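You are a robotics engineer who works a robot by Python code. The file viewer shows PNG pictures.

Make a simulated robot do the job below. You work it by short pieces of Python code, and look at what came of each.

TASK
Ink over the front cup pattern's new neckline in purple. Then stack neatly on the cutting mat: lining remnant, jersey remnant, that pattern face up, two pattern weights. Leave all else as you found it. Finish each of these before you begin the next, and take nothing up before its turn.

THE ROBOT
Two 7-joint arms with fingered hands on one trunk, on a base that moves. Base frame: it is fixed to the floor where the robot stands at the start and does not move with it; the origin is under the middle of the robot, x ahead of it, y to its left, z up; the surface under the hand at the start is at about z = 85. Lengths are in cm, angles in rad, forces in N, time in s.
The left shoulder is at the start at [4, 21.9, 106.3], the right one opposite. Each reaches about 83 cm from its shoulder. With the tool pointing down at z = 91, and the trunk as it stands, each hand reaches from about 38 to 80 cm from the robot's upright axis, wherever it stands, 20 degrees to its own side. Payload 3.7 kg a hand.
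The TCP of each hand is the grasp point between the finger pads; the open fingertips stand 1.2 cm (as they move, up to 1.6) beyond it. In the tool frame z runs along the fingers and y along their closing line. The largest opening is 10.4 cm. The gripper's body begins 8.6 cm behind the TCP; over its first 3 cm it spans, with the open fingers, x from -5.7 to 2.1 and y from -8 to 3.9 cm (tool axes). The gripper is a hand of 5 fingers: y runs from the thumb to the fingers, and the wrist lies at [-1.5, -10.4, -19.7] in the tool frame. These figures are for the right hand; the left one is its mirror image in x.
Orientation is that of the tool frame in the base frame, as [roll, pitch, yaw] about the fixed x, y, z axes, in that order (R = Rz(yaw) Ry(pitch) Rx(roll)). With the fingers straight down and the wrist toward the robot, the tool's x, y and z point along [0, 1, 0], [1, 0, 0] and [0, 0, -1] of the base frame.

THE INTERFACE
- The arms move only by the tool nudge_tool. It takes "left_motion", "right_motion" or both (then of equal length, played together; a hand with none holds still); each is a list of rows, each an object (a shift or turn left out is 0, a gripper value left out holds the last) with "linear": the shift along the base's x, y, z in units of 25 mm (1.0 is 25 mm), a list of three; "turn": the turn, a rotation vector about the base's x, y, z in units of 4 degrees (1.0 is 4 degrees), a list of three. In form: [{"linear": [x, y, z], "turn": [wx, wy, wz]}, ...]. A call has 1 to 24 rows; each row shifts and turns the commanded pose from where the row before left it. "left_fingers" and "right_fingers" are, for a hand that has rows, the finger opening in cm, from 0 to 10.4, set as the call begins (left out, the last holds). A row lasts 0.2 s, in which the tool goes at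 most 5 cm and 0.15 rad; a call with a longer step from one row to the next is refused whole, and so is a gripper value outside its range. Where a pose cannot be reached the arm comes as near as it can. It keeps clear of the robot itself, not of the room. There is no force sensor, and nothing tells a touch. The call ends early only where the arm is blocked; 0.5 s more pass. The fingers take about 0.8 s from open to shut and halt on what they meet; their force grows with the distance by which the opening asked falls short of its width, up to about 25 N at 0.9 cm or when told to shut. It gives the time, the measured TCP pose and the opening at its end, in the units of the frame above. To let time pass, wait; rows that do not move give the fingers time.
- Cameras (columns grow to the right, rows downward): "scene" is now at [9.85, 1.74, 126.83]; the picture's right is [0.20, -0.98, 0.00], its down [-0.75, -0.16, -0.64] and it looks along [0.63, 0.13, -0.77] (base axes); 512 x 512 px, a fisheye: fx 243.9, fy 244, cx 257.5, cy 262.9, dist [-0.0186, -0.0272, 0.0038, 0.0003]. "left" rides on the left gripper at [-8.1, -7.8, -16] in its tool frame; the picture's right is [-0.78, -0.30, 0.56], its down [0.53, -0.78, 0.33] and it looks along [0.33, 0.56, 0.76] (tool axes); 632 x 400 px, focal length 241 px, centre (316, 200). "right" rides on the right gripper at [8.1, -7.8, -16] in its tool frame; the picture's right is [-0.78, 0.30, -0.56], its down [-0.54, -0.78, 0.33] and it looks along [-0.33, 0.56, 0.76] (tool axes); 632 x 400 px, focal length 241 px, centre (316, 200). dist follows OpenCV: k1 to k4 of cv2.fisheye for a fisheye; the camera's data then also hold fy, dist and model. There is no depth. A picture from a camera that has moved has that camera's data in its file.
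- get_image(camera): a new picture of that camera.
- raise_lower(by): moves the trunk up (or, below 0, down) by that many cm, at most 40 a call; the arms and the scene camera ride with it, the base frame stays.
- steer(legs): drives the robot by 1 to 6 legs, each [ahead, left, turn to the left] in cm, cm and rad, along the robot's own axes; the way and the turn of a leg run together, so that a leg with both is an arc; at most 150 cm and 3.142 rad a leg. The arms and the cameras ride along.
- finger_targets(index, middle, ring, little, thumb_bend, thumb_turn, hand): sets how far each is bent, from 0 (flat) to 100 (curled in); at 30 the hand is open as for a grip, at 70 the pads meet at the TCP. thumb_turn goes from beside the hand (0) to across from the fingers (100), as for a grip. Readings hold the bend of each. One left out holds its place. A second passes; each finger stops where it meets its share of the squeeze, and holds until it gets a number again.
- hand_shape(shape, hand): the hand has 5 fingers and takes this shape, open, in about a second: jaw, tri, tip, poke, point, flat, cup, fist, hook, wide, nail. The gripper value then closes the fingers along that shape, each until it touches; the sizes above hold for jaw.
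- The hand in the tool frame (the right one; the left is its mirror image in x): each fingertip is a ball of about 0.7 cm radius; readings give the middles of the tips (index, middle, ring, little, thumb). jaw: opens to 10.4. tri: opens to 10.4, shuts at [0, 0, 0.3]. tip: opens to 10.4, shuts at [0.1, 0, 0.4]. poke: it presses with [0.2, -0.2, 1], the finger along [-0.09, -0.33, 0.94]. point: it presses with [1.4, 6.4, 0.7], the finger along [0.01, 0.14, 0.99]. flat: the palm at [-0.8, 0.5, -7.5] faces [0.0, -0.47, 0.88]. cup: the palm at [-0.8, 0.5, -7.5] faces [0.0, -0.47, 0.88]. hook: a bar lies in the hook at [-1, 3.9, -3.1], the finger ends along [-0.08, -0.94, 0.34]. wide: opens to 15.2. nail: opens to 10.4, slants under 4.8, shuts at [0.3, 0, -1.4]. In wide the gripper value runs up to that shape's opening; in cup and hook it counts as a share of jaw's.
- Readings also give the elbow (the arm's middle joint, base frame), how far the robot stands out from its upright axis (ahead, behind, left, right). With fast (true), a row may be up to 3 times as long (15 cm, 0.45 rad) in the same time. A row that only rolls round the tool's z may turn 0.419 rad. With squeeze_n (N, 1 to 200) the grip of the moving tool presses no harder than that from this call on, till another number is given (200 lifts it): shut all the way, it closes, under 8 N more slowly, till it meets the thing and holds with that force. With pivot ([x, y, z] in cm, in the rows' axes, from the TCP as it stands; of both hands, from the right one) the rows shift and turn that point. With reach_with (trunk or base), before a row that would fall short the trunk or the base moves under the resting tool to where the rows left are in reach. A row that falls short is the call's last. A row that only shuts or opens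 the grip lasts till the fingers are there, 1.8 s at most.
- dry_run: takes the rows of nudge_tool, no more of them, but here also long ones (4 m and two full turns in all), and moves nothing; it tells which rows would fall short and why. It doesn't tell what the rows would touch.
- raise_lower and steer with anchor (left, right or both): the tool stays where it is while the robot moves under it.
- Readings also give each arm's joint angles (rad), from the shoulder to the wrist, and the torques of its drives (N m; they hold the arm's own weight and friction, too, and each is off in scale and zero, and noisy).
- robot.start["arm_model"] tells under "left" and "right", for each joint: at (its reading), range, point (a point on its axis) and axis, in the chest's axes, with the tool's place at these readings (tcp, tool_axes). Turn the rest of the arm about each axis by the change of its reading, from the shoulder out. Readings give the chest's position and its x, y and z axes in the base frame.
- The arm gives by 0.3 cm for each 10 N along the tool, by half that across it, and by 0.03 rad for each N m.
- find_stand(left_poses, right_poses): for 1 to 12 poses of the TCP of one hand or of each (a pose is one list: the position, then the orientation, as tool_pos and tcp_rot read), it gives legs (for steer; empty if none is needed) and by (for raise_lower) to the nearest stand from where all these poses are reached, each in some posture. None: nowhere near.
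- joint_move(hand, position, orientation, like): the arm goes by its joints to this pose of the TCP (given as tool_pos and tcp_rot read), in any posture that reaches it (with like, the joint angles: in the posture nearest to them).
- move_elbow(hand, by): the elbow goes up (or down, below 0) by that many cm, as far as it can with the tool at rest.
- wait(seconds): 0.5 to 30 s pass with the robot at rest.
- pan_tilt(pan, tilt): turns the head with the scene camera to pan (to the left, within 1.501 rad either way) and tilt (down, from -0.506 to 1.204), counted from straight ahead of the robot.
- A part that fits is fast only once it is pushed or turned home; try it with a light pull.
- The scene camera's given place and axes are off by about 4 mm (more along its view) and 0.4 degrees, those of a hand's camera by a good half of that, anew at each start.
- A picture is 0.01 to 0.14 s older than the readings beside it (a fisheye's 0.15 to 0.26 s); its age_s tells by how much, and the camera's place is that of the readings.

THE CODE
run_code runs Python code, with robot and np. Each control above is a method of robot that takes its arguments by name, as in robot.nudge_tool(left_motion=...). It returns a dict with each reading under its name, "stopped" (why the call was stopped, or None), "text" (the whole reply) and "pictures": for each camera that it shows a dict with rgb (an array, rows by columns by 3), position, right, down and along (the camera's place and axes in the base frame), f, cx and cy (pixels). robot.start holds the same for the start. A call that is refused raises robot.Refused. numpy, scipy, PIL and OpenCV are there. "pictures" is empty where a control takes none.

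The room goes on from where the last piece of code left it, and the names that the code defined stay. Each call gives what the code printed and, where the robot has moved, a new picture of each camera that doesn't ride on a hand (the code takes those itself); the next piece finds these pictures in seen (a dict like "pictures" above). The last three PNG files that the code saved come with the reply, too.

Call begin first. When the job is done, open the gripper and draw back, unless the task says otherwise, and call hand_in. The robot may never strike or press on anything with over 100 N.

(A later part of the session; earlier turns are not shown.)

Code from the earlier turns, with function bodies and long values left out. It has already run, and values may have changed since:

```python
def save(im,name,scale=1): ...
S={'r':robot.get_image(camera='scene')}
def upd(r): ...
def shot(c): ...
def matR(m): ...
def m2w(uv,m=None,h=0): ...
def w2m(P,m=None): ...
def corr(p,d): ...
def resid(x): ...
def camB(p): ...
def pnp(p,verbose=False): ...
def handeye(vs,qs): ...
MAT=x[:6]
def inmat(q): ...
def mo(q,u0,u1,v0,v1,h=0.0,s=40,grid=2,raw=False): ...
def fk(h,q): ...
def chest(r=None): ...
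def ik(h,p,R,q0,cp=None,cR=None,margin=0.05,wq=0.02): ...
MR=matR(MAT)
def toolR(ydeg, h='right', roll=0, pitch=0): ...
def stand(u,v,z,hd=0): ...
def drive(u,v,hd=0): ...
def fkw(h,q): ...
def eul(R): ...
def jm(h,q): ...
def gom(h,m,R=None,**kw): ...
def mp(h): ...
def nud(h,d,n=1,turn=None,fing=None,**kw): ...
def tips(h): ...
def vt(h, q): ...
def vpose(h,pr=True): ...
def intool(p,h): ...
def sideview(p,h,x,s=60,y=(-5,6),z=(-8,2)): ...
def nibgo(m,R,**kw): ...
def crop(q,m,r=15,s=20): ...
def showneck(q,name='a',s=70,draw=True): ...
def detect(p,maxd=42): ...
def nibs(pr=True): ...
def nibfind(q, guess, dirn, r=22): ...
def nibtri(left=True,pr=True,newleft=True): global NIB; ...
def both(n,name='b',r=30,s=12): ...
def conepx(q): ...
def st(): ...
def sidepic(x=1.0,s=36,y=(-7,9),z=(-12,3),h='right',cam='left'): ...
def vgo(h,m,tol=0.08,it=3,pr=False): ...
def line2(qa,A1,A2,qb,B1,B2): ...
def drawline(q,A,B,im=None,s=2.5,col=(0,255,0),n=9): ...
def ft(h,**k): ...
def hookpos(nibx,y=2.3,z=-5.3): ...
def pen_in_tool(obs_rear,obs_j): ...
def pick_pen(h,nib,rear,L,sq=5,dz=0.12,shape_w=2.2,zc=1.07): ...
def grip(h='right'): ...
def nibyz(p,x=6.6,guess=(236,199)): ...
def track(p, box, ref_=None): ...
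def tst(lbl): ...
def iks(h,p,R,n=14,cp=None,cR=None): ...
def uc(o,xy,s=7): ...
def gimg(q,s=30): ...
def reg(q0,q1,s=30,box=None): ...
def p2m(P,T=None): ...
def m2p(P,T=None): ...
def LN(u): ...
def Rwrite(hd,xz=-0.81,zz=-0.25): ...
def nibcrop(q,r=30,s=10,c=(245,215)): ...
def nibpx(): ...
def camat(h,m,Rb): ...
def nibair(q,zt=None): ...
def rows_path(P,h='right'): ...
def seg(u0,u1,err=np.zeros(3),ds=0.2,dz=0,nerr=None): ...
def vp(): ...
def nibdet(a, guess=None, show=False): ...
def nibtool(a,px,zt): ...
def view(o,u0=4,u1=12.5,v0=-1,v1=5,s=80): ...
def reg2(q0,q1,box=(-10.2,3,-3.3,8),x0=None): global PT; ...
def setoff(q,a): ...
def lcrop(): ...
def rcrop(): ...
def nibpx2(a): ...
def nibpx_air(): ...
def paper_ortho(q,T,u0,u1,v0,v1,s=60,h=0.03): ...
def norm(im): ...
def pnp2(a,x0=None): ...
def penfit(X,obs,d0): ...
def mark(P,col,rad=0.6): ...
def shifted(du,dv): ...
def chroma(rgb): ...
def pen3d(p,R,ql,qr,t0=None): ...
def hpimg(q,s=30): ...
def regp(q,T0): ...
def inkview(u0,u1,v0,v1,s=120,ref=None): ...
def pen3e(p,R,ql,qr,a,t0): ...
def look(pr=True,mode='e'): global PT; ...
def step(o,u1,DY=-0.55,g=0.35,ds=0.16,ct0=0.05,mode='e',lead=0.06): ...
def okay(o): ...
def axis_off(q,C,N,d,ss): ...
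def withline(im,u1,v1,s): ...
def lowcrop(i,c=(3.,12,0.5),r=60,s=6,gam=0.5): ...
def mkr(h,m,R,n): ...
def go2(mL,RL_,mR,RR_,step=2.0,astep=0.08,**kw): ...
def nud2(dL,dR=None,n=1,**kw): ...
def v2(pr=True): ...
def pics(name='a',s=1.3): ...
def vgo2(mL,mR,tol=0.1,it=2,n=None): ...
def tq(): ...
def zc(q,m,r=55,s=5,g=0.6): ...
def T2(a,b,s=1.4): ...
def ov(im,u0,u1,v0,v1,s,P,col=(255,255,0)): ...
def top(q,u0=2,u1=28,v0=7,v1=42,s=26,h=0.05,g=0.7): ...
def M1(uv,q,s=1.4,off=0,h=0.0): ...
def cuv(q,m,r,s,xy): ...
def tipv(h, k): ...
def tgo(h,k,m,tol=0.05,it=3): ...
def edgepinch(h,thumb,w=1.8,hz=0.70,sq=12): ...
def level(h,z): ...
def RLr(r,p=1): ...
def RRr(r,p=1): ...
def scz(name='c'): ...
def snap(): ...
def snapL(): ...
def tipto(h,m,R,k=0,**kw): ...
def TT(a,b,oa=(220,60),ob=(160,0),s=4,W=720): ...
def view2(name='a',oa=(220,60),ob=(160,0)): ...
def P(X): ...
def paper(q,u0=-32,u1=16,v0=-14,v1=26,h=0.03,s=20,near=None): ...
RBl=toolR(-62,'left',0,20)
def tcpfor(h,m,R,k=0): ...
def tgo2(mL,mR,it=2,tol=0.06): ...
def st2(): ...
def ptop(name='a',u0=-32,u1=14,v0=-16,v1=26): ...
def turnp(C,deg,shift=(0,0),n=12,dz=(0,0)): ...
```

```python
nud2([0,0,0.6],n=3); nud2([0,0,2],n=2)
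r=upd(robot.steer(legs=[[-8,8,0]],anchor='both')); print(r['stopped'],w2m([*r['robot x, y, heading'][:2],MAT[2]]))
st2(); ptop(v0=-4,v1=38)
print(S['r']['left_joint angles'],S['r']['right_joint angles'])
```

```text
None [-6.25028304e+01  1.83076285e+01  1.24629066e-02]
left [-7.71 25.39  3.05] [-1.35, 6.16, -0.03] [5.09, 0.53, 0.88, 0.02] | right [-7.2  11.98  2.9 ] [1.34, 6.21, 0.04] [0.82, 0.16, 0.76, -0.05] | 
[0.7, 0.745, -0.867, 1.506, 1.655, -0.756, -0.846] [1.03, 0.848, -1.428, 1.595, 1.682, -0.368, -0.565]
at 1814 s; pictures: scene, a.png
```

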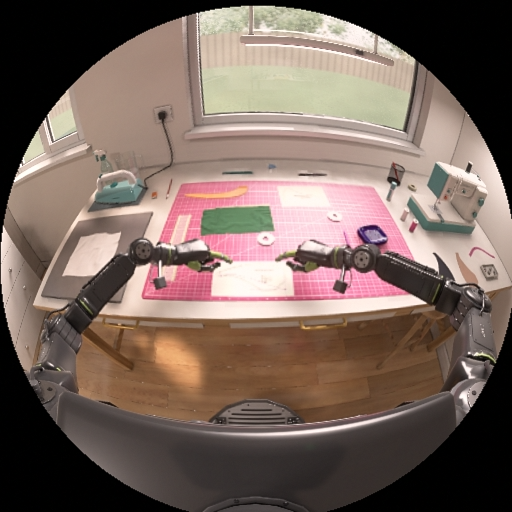

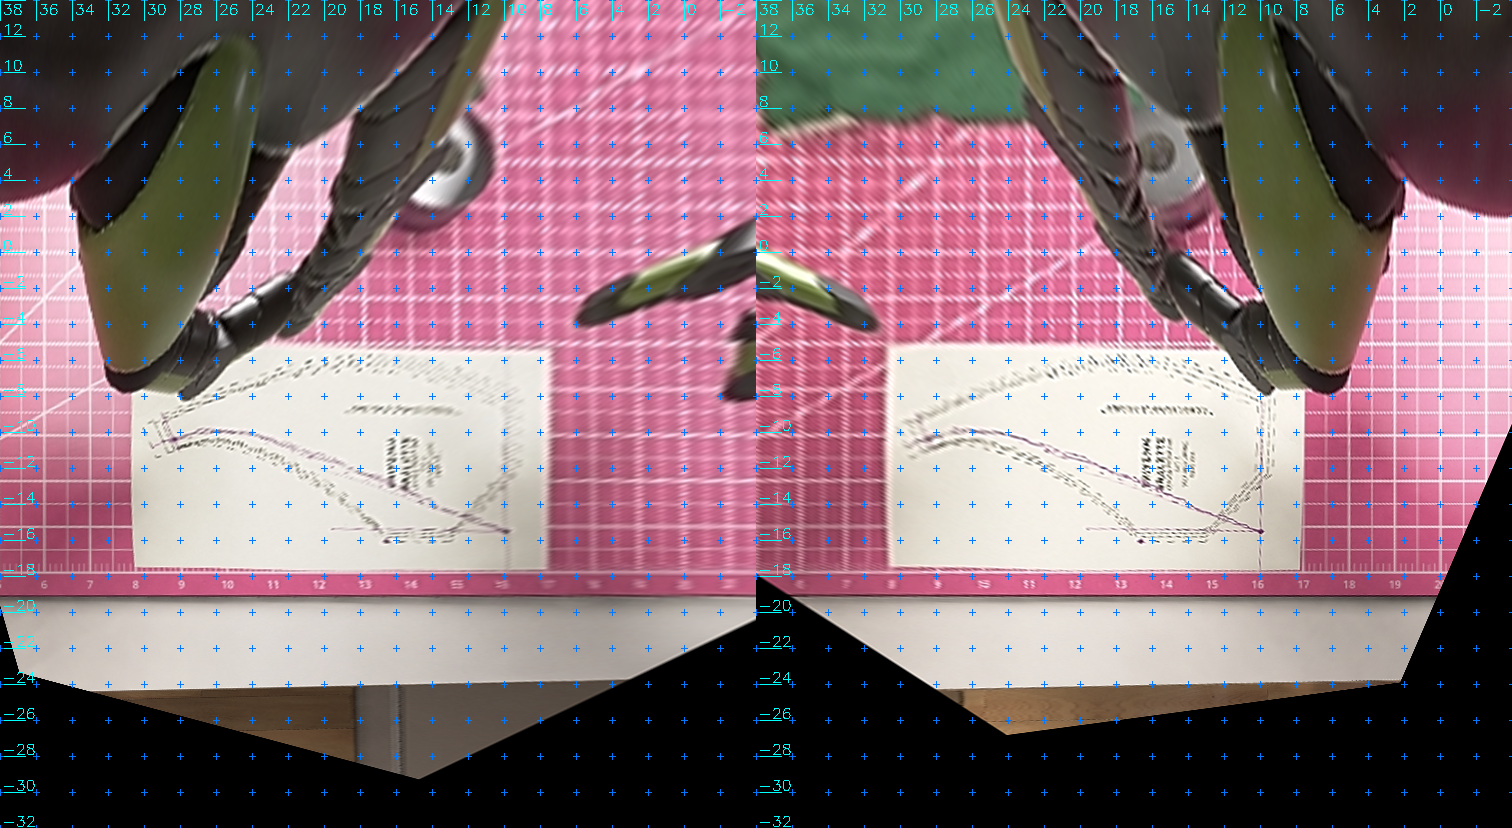

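```python
tgo2([-7.0,25.6,1.0],[-7.2,12.0,1.0])
for i in range(5):
    zl,zr=tipv('left',0)[2],tipv('right',0)[2]
    nud2([0,0,-0.14 if zl>0.6 else -0.03],[0,0,-0.14 if zr>0.58 else -0.03],n=2); st2()
    if tipv('left',0)[2]<0.6 and tipv('right',0)[2]<0.58: break
nud2([0,0,-0.06],n=1)
nud2([-5.2,0,0],[-4.9,0,0],n=10); st2()
ptop(v0=-4,v1=38)
```

```text
left [-7.   25.56  1.01] [-1.35, 6.16, -0.03] [5.01, 0.71, 0.7, 0.0] | right [-7.25 12.06  0.99] [1.34, 6.21, 0.04] [-0.29, 0.19, 0.72, -0.04] | 
left [-7.   25.56  1.  ] [-1.35, 6.16, -0.03] [5.17, 0.65, 0.67, -0.01] | right [-7.22 12.02  0.85] [1.34, 6.21, 0.04] [0.39, 0.25, 0.67, -0.11] | 
left [-6.99 25.63  0.83] [-1.35, 6.16, -0.03] [4.86, 0.64, 0.75, 0.01] | right [-7.21 12.01  0.71] [1.34, 6.21, 0.04] [0.56, 0.32, 0.68, -0.17] | 
left [-6.99 25.63  0.7 ] [-1.35, 6.16, -0.03] [4.77, 0.7, 0.68, -0.02] | right [-7.2  12.14  0.59] [1.34, 6.21, 0.04] [0.51, 0.26, 0.67, -0.1] | 
left [-7.05 25.53  0.52] [-1.41, 6.16, -0.03] [4.86, 0.56, 0.6, 0.02] | right [-7.25 12.12  0.51] [1.34, 6.21, 0.04] [-0.02, 0.34, 0.55, -0.17] | 
left [-11.99  25.44   0.57] [-1.35, 6.33, 0.0] [4.69, 0.21, 0.06, -0.03] | right [-12.19  12.13   0.54] [1.38, 6.28, 0.0] [0.45, 0.22, 0.71, -0.06] |
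at 1824 s; pictures: scene, a.png
```

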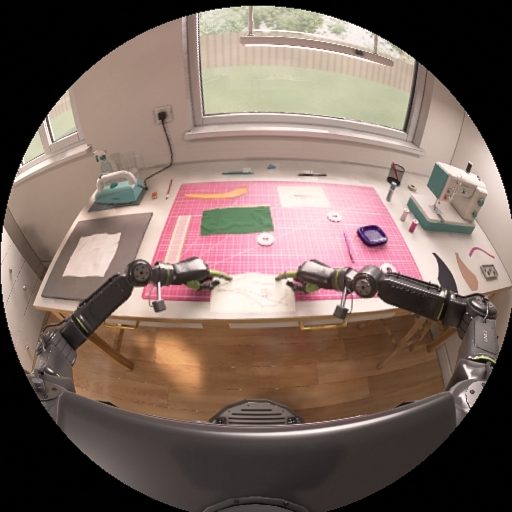

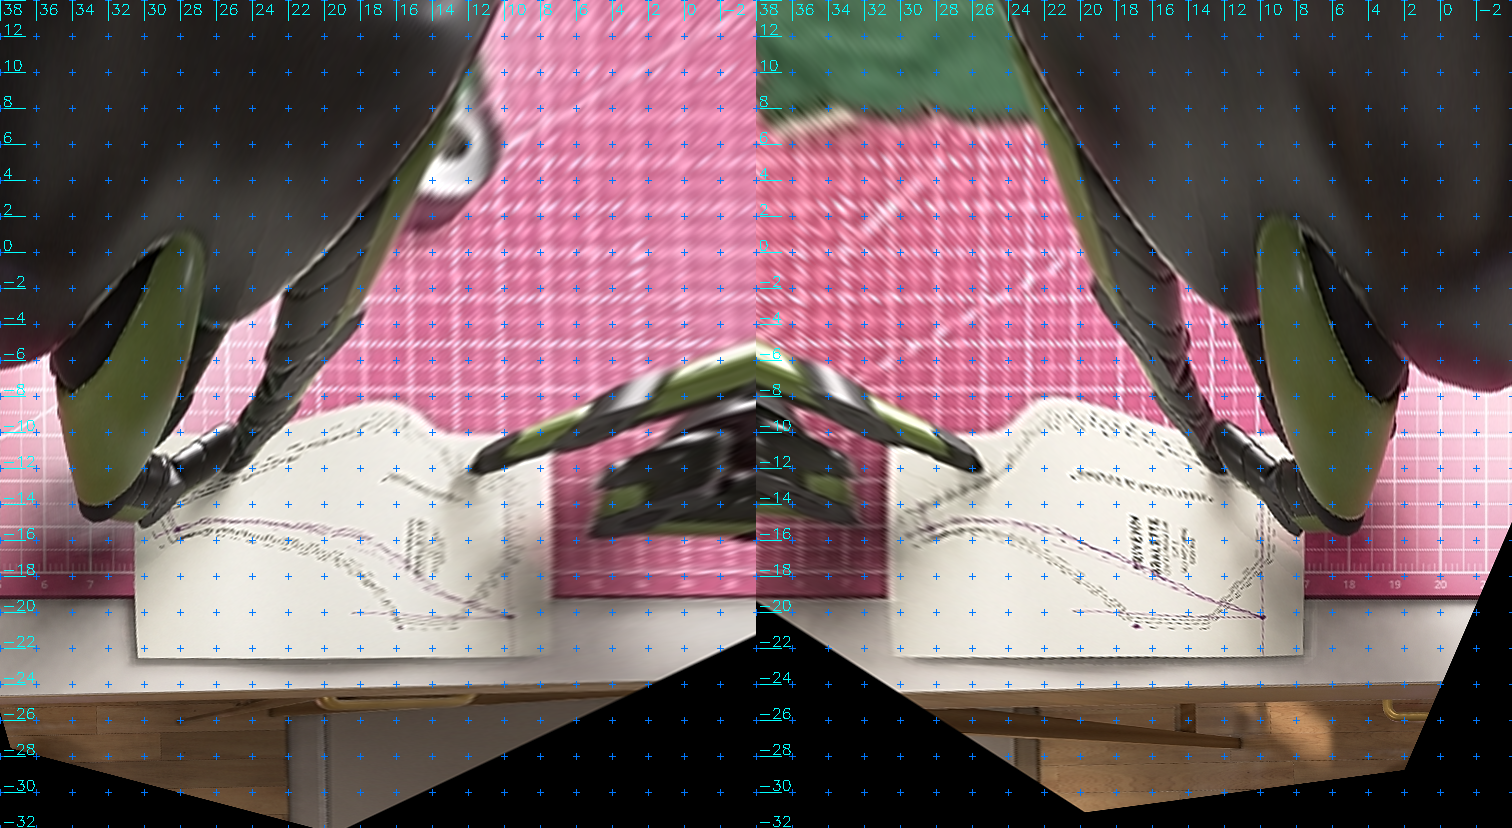

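```python
nud2([-0.5,0.2,0],[-0.4,-0.2,0],n=2)
nud2([-4.5,0.05,0],[-4.3,-0.05,0],n=10); st2()
ptop(v0=-4,v1=38); pics('b',1.4)
```

```text
left [-17.09  25.83   0.46] [-1.32, 6.13, 0.06] [4.24, 0.39, 0.55, -0.08] | right [-16.83  11.82   0.52] [1.38, 6.28, 0.0] [0.44, 0.08, 0.86, -0.17] |
at 1827 s; pictures: scene, a.png, b.png
```

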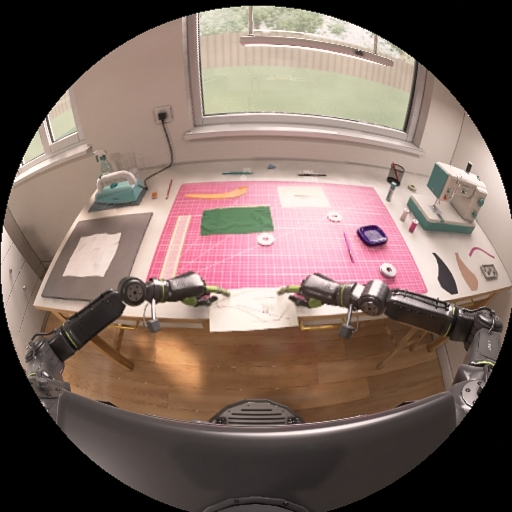

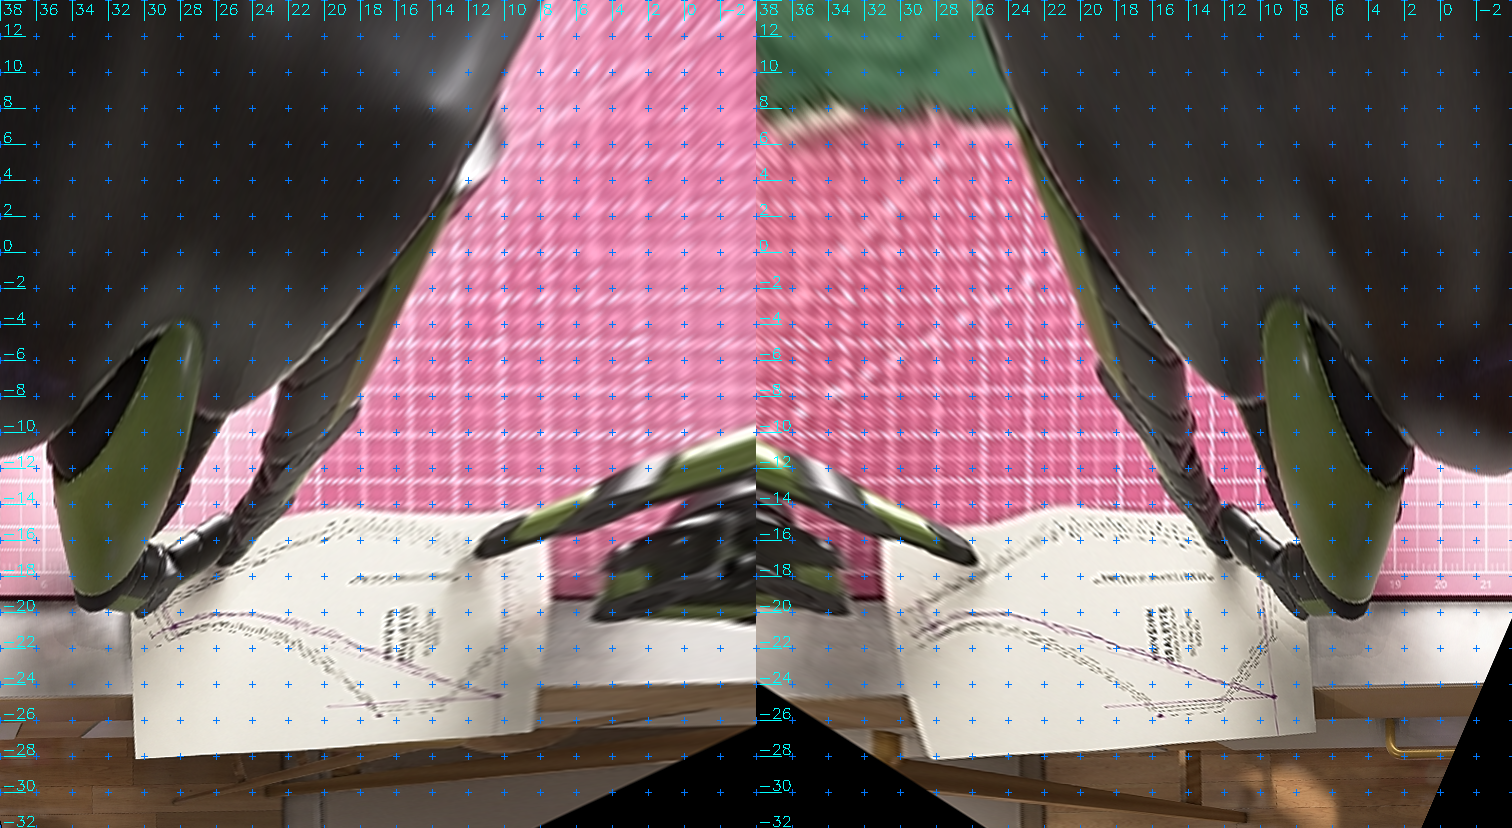

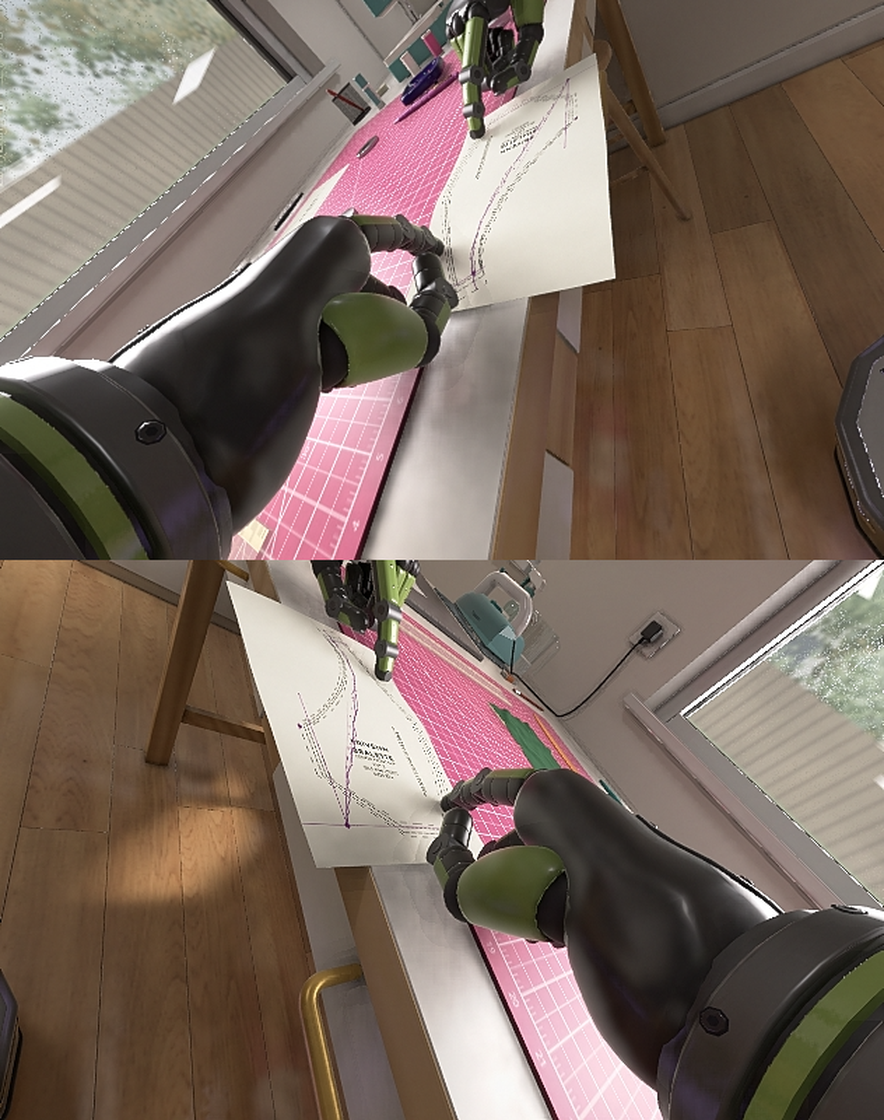

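```python
T2((615,278),(227,581)); T2((596,54),(316,867))
print(S['r']['left_elbow'],S['r']['right_elbow'],S['r']['chest position'])
for k in S['r']:
    if k not in ('text','pictures'): print(k,S['r'][k])
```

```text
[-27.86  29.94  -0.65] [array([-0.9, -0. ]), array([-0.6, -0.1])]
[-26.39   7.26  -0.54] [array([-0.3,  0. ]), array([-0.6,  0.1])]
[21.85, 88.53, 103.46] [5.34, -3.94, 109.04] [-1.48, 46.3, 120.89]
stopped None
t 1827.1
left_tool_pos [44.06, 50.33, 83.76]
left_tcp_rot [2.79, 0.005, 0.277]
left_grip_width 0.0
left_shape point
left_bend [29.0, 100.0, 100.0, 100.0, 99.0, 87.0]
left_fingertips [[-1.32, 6.13, 0.06], [0.86, -0.65, -5.74], [2.42, -0.95, -6.31], [3.66, -0.95, -6.73], [-1.83, 3.16, -2.73]]
left_joint angles [0.452, 0.927, -0.855, 1.822, 1.55, -0.581, -0.742]
left_joint torques [7.16, 8.55, 5.88, 4.24, 0.39, 0.55, -0.08]
left_elbow [21.85, 88.53, 103.46]
right_tool_pos [38.44, 25.35, 83.82]
right_tcp_rot [2.792, 0.004, 2.325]
right_grip_width 9.59
right_shape point
right_bend [29.0, 100.0, 100.0, 100.0, 99.0, 88.0]
right_fingertips [[1.38, 6.28, 0.0], [-0.9, -0.69, -5.7], [-2.48, -1.05, -6.27], [-3.78, -0.9, -6.71], [1.74, 3.09, -2.66]]
right_joint angles [0.827, 1.014, -1.405, 1.906, 1.115, -0.269, -0.093]
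right_joint torques [8.07, 2.49, 5.31, 0.44, 0.08, 0.86, -0.17]
right_elbow [5.34, -3.94, 109.04]
left joints allow a turn about the tool's z of [2.967, -0.175]
right joints allow a turn about the tool's z of [0.0, 0.0]
trunk travel left (down, up) [-44.5, 2.6]
robot x, y, heading [-1.7, 46.19, -0.214]
stands out [49.0, 30.9, 54.2, 54.8]
chest position [-1.48, 46.3, 120.89]
chest axes [[0.977, -0.2131, -0.0015], [0.2131, 0.977, -0.0001], [0.0014, -0.0002, 1.0]]
head pan, tilt [-0.002, 0.873]
at 1827 s; pictures: none, as the robot has not moved
```

```python
nud2([0,0,0.5],n=4); nud2([0,0,3],n=3); st2(); pics('b',1.4)
ims=[]
for pn in (1.5,-1.5):
    upd(robot.pan_tilt(pan=pn,tilt=0.8)); robot.wait(seconds=0.5); ims.append(robot.get_image(camera='scene')['pictures']['scene']['rgb'])
upd(robot.pan_tilt(pan=0,tilt=0.873))
save(np.hstack(ims),'a',1.5)
```

```text
left [-17.28  25.79   3.75] [-1.32, 6.13, 0.06] [4.23, 0.54, 0.97, -0.03] | right [-16.8   11.88   3.91] [1.38, 6.28, 0.0] [0.73, 0.04, 0.92, -0.09] |
at 1837 s; pictures: scene, b.png, a.png
```

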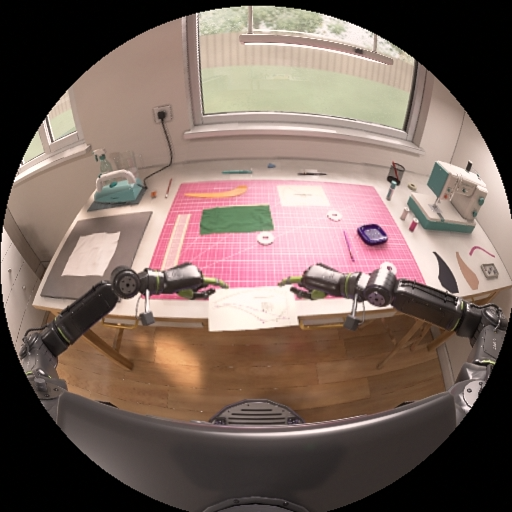

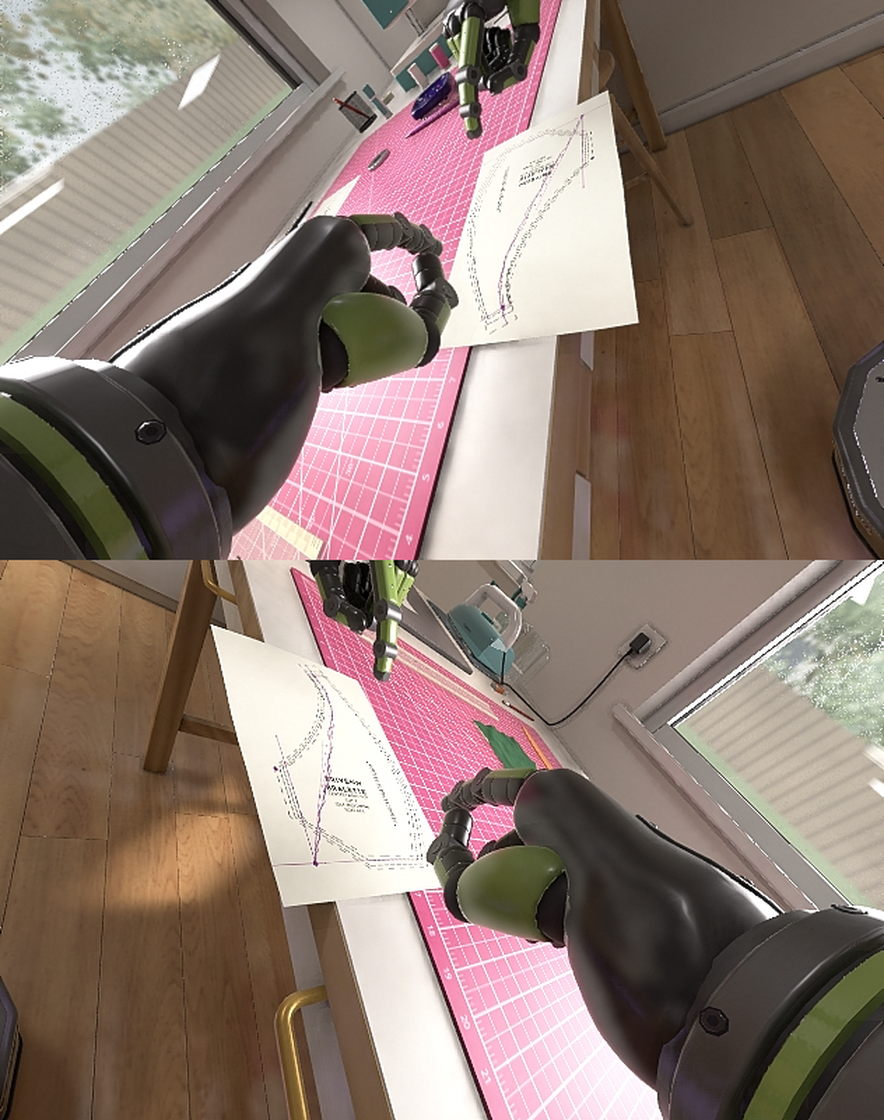

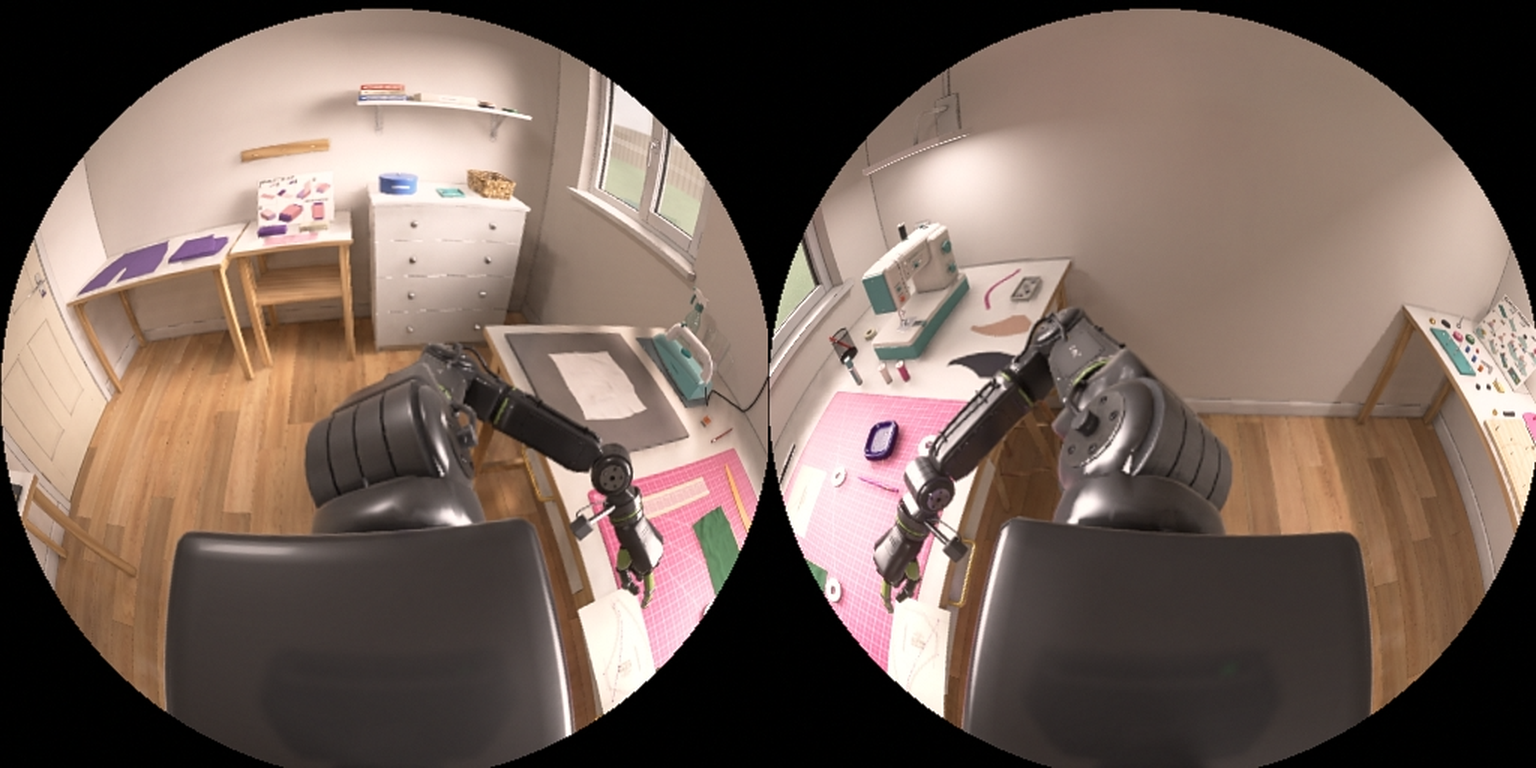

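```python
T2((638,323),(211,625)); T2((609,91),(283,906))
RG=toolR(3.7,'right',0,45)
cp0,cR0=chest()
def cpat(u,v,z=None):
    p=m2w([u,v,0.]); return np.array([p[0]+0.22,p[1]+0.1,z or cp0[2]])
for (bu,bv) in [(-76,32),(-82,32),(-88,32),(-82,40)]:
    for m in [(-26,18.6,0),(-31,18.6,0),(-24,18.6,12)]:
        q,e,pts=ik('right',m2w(np.array(m,float)),RG,np.array([0.3,0.5,-0.5,1.8,0,0,0]),cpat(bu,bv),cR0,wq=0.003); print((bu,bv),m,np.round(q,2),round(e,2),np.round(w2m(pts[3]),1))
for (bu,bv) in [(-50,38),(-56,38),(-62,38)]:
    for m in [(9.5,24.5,1.8),(13,24.5,10),(3,24.5,2)]:
        q,e,pts=ik('right',m2w(np.array(m,float)),RG,np.array([0.3,0.5,-0.5,1.8,0,0,0]),cpat(bu,bv),cR0,wq=0.003); print((bu,bv),m,np.round(q,2),round(e,2),np.round(w2m(pts[3]),1))
```

```text
[-27.95  30.02  -0.67] [array([-0.3, -0. ]), array([-0.2, -0.1])]
[-26.42   7.34  -0.53] [array([-0.5,  0.1]), array([-1. ,  0.2])]
(-76, 32) (-26, 18.6, 0) [-0.17  0.03 -0.22  1.93 -0.44 -0.35  0.42] 0.0 [-75.7   9.7   3.3]
(-76, 32) (-31, 18.6, 0) [-0.32  0.1  -0.27  2.05 -0.64 -0.36  0.65] 0.0 [-80.3   7.7   4.3]
(-76, 32) (-24, 18.6, 12) [ 0.04  0.08 -0.27  2.17 -0.25 -0.79  0.29] 0.0 [-69.1   8.2   3.3]
(-82, 32) (-26, 18.6, 0) [ 0.01  0.01 -0.2   1.74 -0.36 -0.35  0.37] 0.0 [-75.8  10.3   3.2]
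(-82, 32) (-31, 18.6, 0) [-0.14  0.05 -0.23  1.9  -0.46 -0.36  0.47] 0.0 [-80.6   9.1   3.2]
(-82, 32) (-24, 18.6, 12) [ 0.2   0.06 -0.24  1.97 -0.2  -0.75  0.27] 0.0 [-69.8   8.7   4.2]
(-88, 32) (-26, 18.6, 0) [ 0.19 -0.04 -0.14  1.52 -0.26 -0.3   0.24] 0.0 [-76.2  11.7   4.2]
(-88, 32) (-31, 18.6, 0) [ 0.04 -0.01 -0.18  1.71 -0.33 -0.34  0.32] 0.0 [-80.9  10.7   3.3]
(-88, 32) (-24, 18.6, 12) [ 0.36  0.   -0.19  1.73 -0.16 -0.67  0.21] 0.0 [-71.1  10.3   5.9]
(-82, 40) (-26, 18.6, 0) [ 0.    0.19 -0.1   1.76 -0.02 -0.31  0.21] 0.0 [-76.2  12.4   3.7]
(-82, 40) (-31, 18.6, 0) [-0.16  0.2  -0.09  1.91 -0.07 -0.31  0.26] 0.0 [-81.2  11.9   3.8]
(-82, 40) (-24, 18.6, 12) [ 0.19  0.3  -0.16  1.98  0.02 -0.7   0.31] 0.0 [-70.5   8.8   5.4]
(-50, 38) (9.5, 24.5, 1.8) [ 0.13  0.   -0.19  1.67 -0.29 -0.39  0.31] 0.0 [-40.2  16.4   3.7]
(-50, 38) (13, 24.5, 10) [ 0.31  0.   -0.19  1.74 -0.17 -0.62  0.22] 0.0 [-34.7  16.2   5.2]
(-50, 38) (3, 24.5, 2) [-0.07  0.02 -0.2   1.9  -0.33 -0.42  0.32] 0.0 [-46.5  16.    3.1]
(-56, 38) (9.5, 24.5, 1.8) [ 0.31 -0.06 -0.12  1.43 -0.19 -0.32  0.17] 0.0 [-40.7  18.2   5.3]
(-56, 38) (13, 24.5, 10) [ 0.48 -0.01 -0.18  1.47 -0.16 -0.53  0.22] 0.0 [-35.7  16.6   7.7]
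(-56, 38) (3, 24.5, 2) [ 0.11 -0.01 -0.18  1.7  -0.27 -0.39  0.27] 0.0 [-46.7  16.7   3.6]
(-62, 38) (9.5, 24.5, 1.8) [ 0.51 -0.09 -0.07  1.12 -0.17 -0.21  0.13] 0.0 [-40.9  18.8   8.3]
(-62, 38) (13, 24.5, 10) [ 0.68 -0.02 -0.18  1.14 -0.17 -0.4   0.27] 0.0 [-36.7  16.9  11.4]
(-62, 38) (3, 24.5, 2) [ 0.29 -0.05 -0.12  1.46 -0.2  -0.33  0.18] 0.0 [-47.1  18.    5.1]
at 1837 s; pictures: none, as the robot has not moved
```

```python
nud2([2,0,7],[2,-3,7],n=4)
drive(-82,34,0)
upd(robot.hand_shape(shape='tri',hand='right'))
tipto('left',[-17,27,10],RBl)
gom('right',[-34,18.1,8],RG,fing=3.2)
tipto('left',[-17,27,3.0],RBl)
print(S['r']['right_fingertips'], S['r']['right_elbow'])
v2(); pics('b',1.4)
```

```text
stop None at [-82.3  34.6   0. ] -0.5518987783586023 [-17.54, 66.14, 120.34]
right [26.19, 40.27, 93.53] [2.36, 0.004, 1.431] w 3.16 q [0.094, 0.66, -0.644, 2.218, -0.576, -0.888, 1.121] elb [-18.68, 25.1, 94.91] stop None
  err [0.04 0.11 0.1 ] 0.34
[[0.87, 2.28, 0.41], [-0.85, 2.32, 0.5], [-2.48, -0.69, -5.45], [-3.62, -0.76, -6.16], [0.01, -2.36, 0.33]] [-18.53, 25.06, 94.96]
left vis [-18.18  32.66   0.8 ] read [-18.16  32.75   0.73] n 32 w 9.62 q [0.96, 0.18, -0.857, 0.86, 1.489, -0.791, -0.922] elb h 18.1
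right pnp poor 0 None
right vis [-34.03  18.23   7.96] read [-34.    18.24   8.06] n 0 w 3.16 q [0.094, 0.658, -0.646, 2.218, -0.576, -0.888, 1.121] elb h 9.5
at 1849 s; pictures: scene, b.png
```

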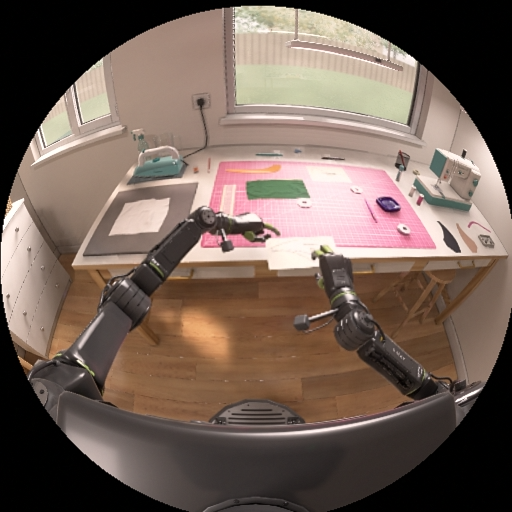

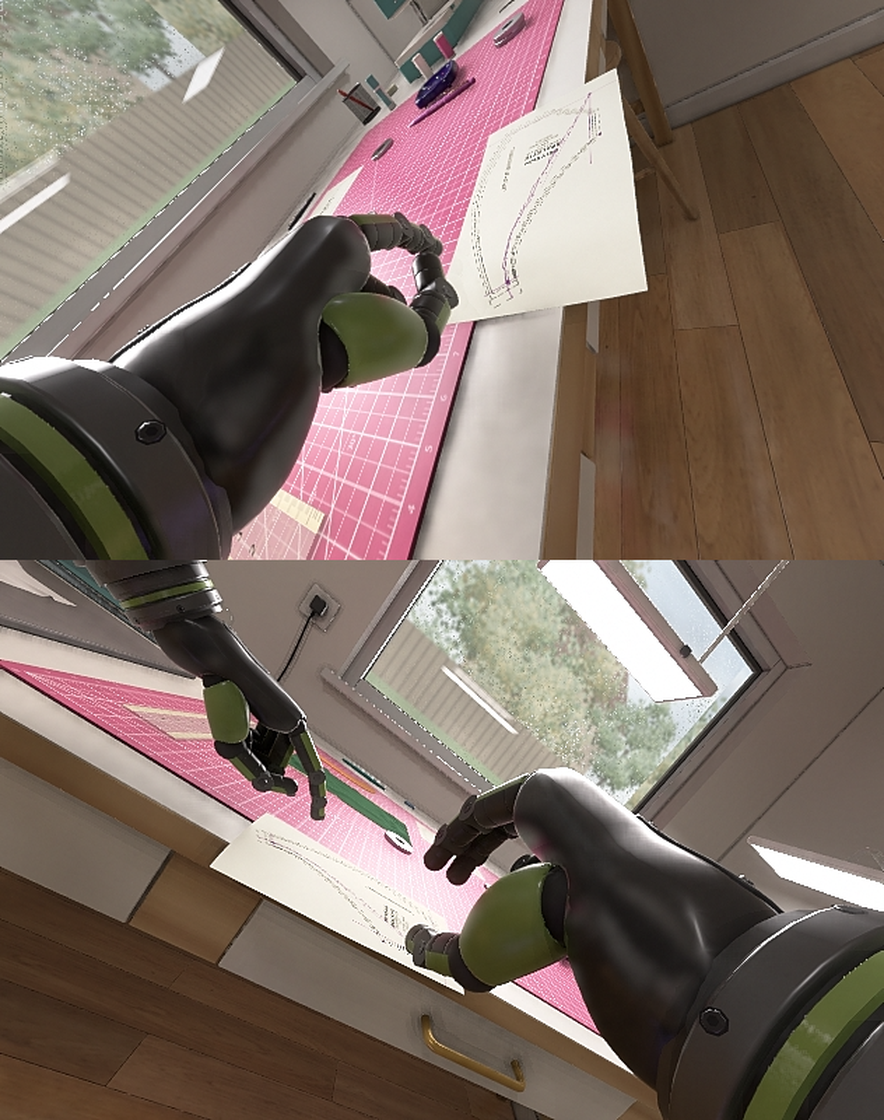

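```python
T2((647,290),(210,866)); T2((615,68),(464,993))
gom('right',[-33,18.1,-0.1],RG,step=1.5)
gom('right',[-29.2,18.4,-0.1],RG,step=1.0)
v2(); pics('b',1.4); print([tipv('right',k).round(2).tolist() for k in (0,1,4)])
```

```text
[-27.97  29.93  -0.78] [array([0.5, 0.5]), array([ 0.5, -0.1])]
[-26.35   7.25  -0.51] [array([0.4, 0.5]), array([ 0.4, -0.4])]
right [27.22, 39.65, 85.26] [2.35, -0.005, 1.429] w 3.16 q [-0.003, 0.562, -0.62, 1.953, -0.871, -0.656, 1.356] elb [-20.39, 28.18, 92.68] stop None
  err [ 0.09 -0.3  -0.07] 0.46
right [30.79, 39.43, 85.38] [2.362, 0.002, 1.431] w 3.16 q [0.11, 0.524, -0.639, 1.859, -0.785, -0.644, 1.297] elb [-17.17, 28.32, 92.65] stop None
  err [-0.13 -0.04  0.05] 0.37
left vis [-18.15  32.71   0.8 ] read [-18.14  32.8    0.73] n 36 w 9.62 q [0.96, 0.18, -0.857, 0.862, 1.487, -0.791, -0.92] elb h 17.7
right pnp poor 0 None
right vis [-29.33  18.33  -0.12] read [-29.32  18.34  -0.05] n 0 w 3.16 q [0.11, 0.524, -0.639, 1.859, -0.785, -0.644, 1.297] elb h 7.2
[[-27.48, 19.33, 1.19], [-27.28, 17.61, 1.16], [-30.78, 18.24, -2.01]]
at 1852 s; pictures: scene, b.png
```

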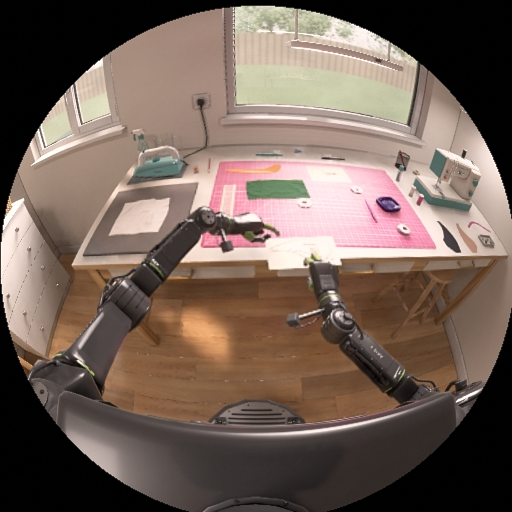

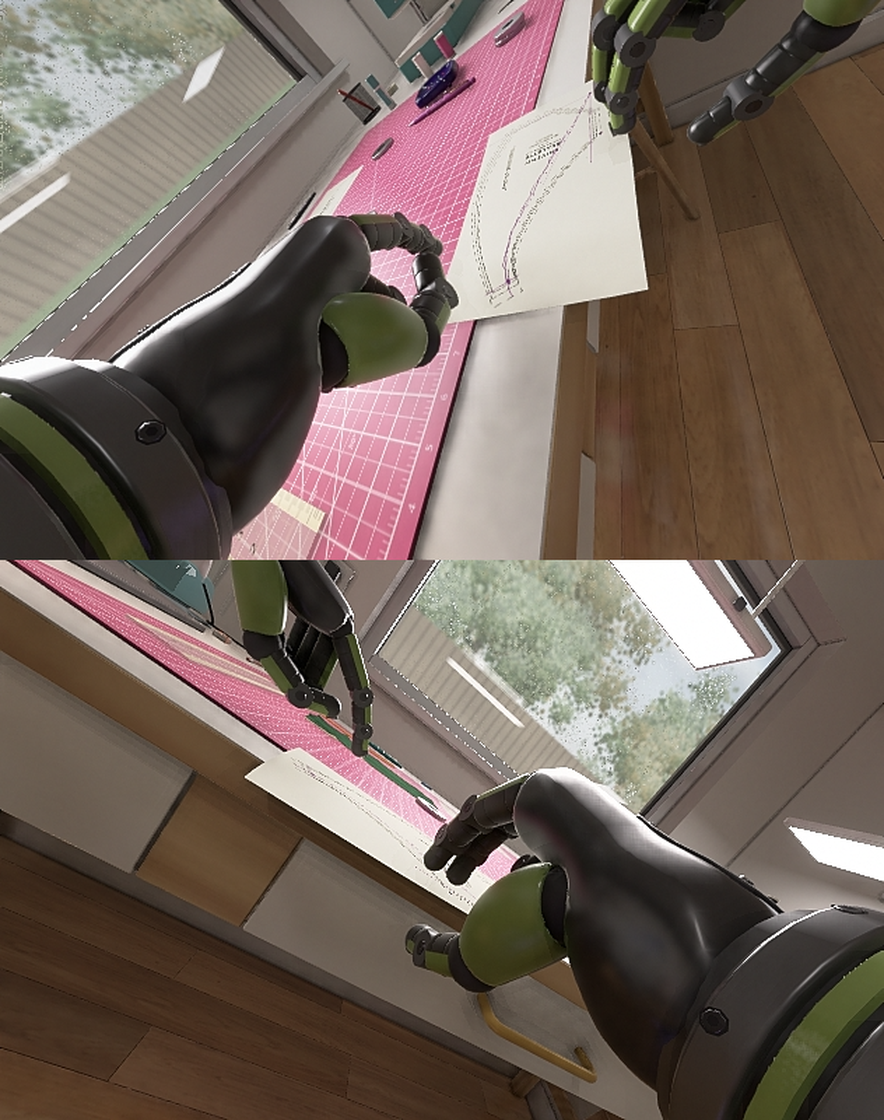

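```python
nud('right',[4.6,0.38,0],n=8); vpose('right',False); print([tipv('right',k).round(2).tolist() for k in (0,1,4)])
v2(False); pics('a',1.4)
nud('right',[0,0,2.2],n=8)
v2(False); pics('b',1.4); print([tipv('right',k).round(2).tolist() for k in (0,1,4)])
```

```text
[[-22.82, 19.81, 1.11], [-22.61, 18.1, 1.08], [-26.11, 18.72, -2.1]]
right pnp poor 0 None
right pnp poor 0 None
[[-23.0, 19.8, 3.38], [-22.8, 18.09, 3.35], [-26.29, 18.72, 0.18]]
at 1856 s; pictures: scene, a.png, b.png
```

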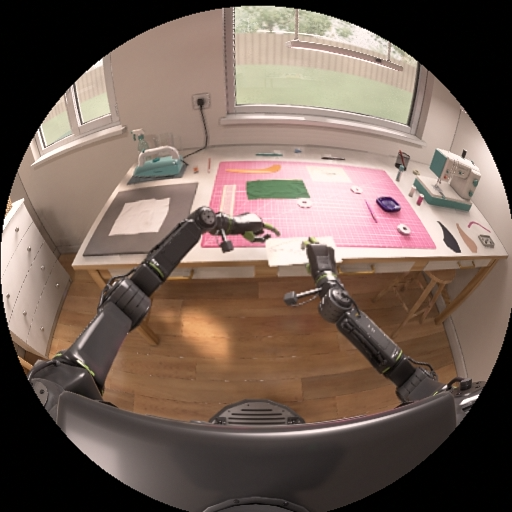

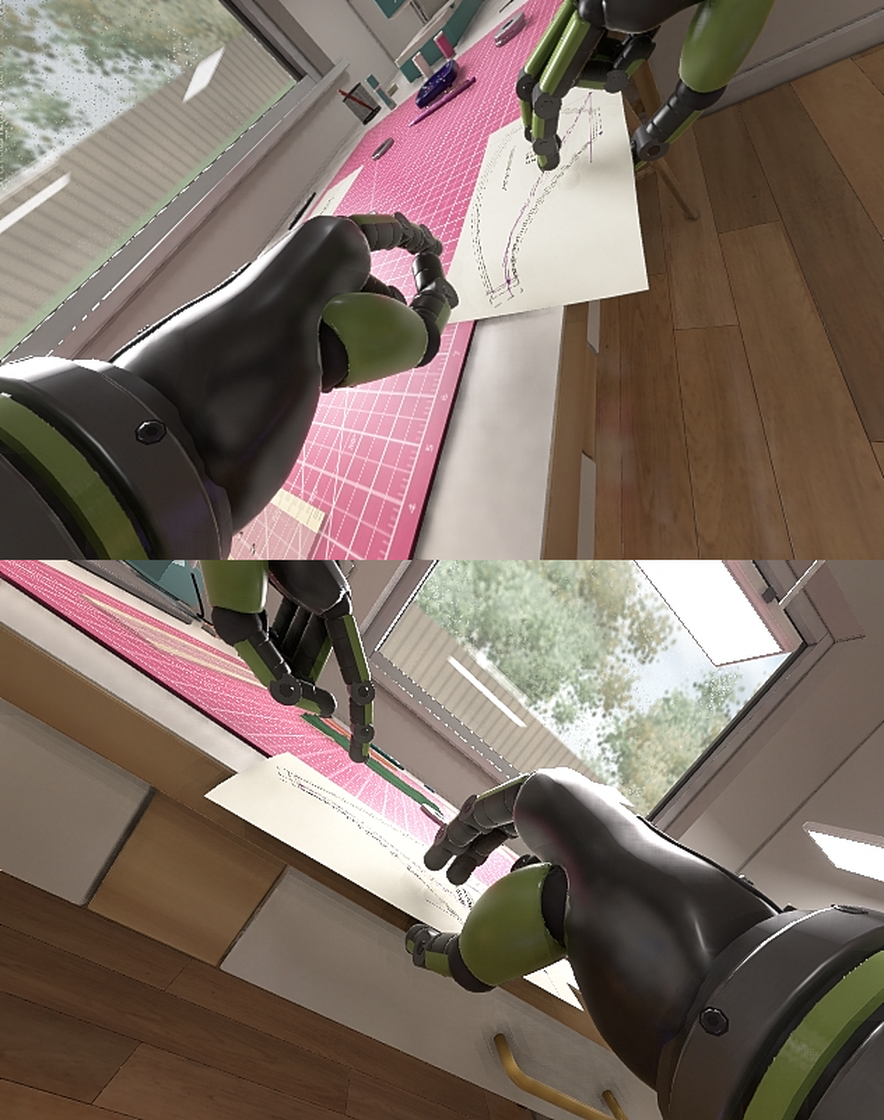

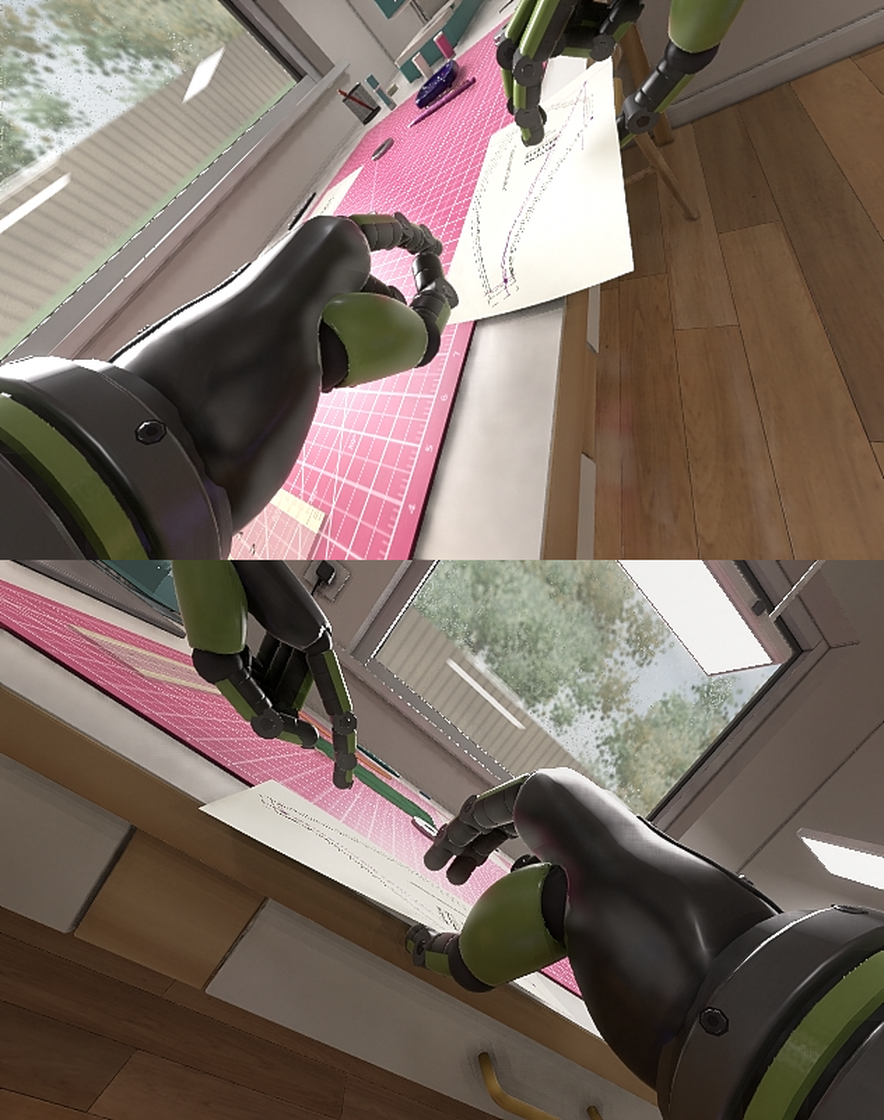

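```python
nud('right',[0,0,-1.7],n=5); nud('right',[0.72,0.05,0],n=3); vpose('right',False); print([tipv('right',k).round(2).tolist() for k in (0,1,4)])
nud('right',[0.1,0,2.0],n=8)
nud('right',[-0.4,0,0],n=5,fing=1.6,squeeze_n=6); print(grip())
v2(False); pics('a',1.4); print([tipv('right',k).round(2).tolist() for k in (0,1,4)])
```

```text
[[-22.33, 19.92, 1.54], [-22.13, 18.21, 1.51], [-25.63, 18.84, -1.66]]
(1.59, [[0.83, 1.46, 0.47], [-0.98, 1.52, 0.4], [0.08, -1.59, 0.35]])
[[-22.86, 19.92, 3.06], [-22.74, 18.11, 3.16], [-25.05, 19.01, 1.0]]
at 1863 s; pictures: scene, a.png
```

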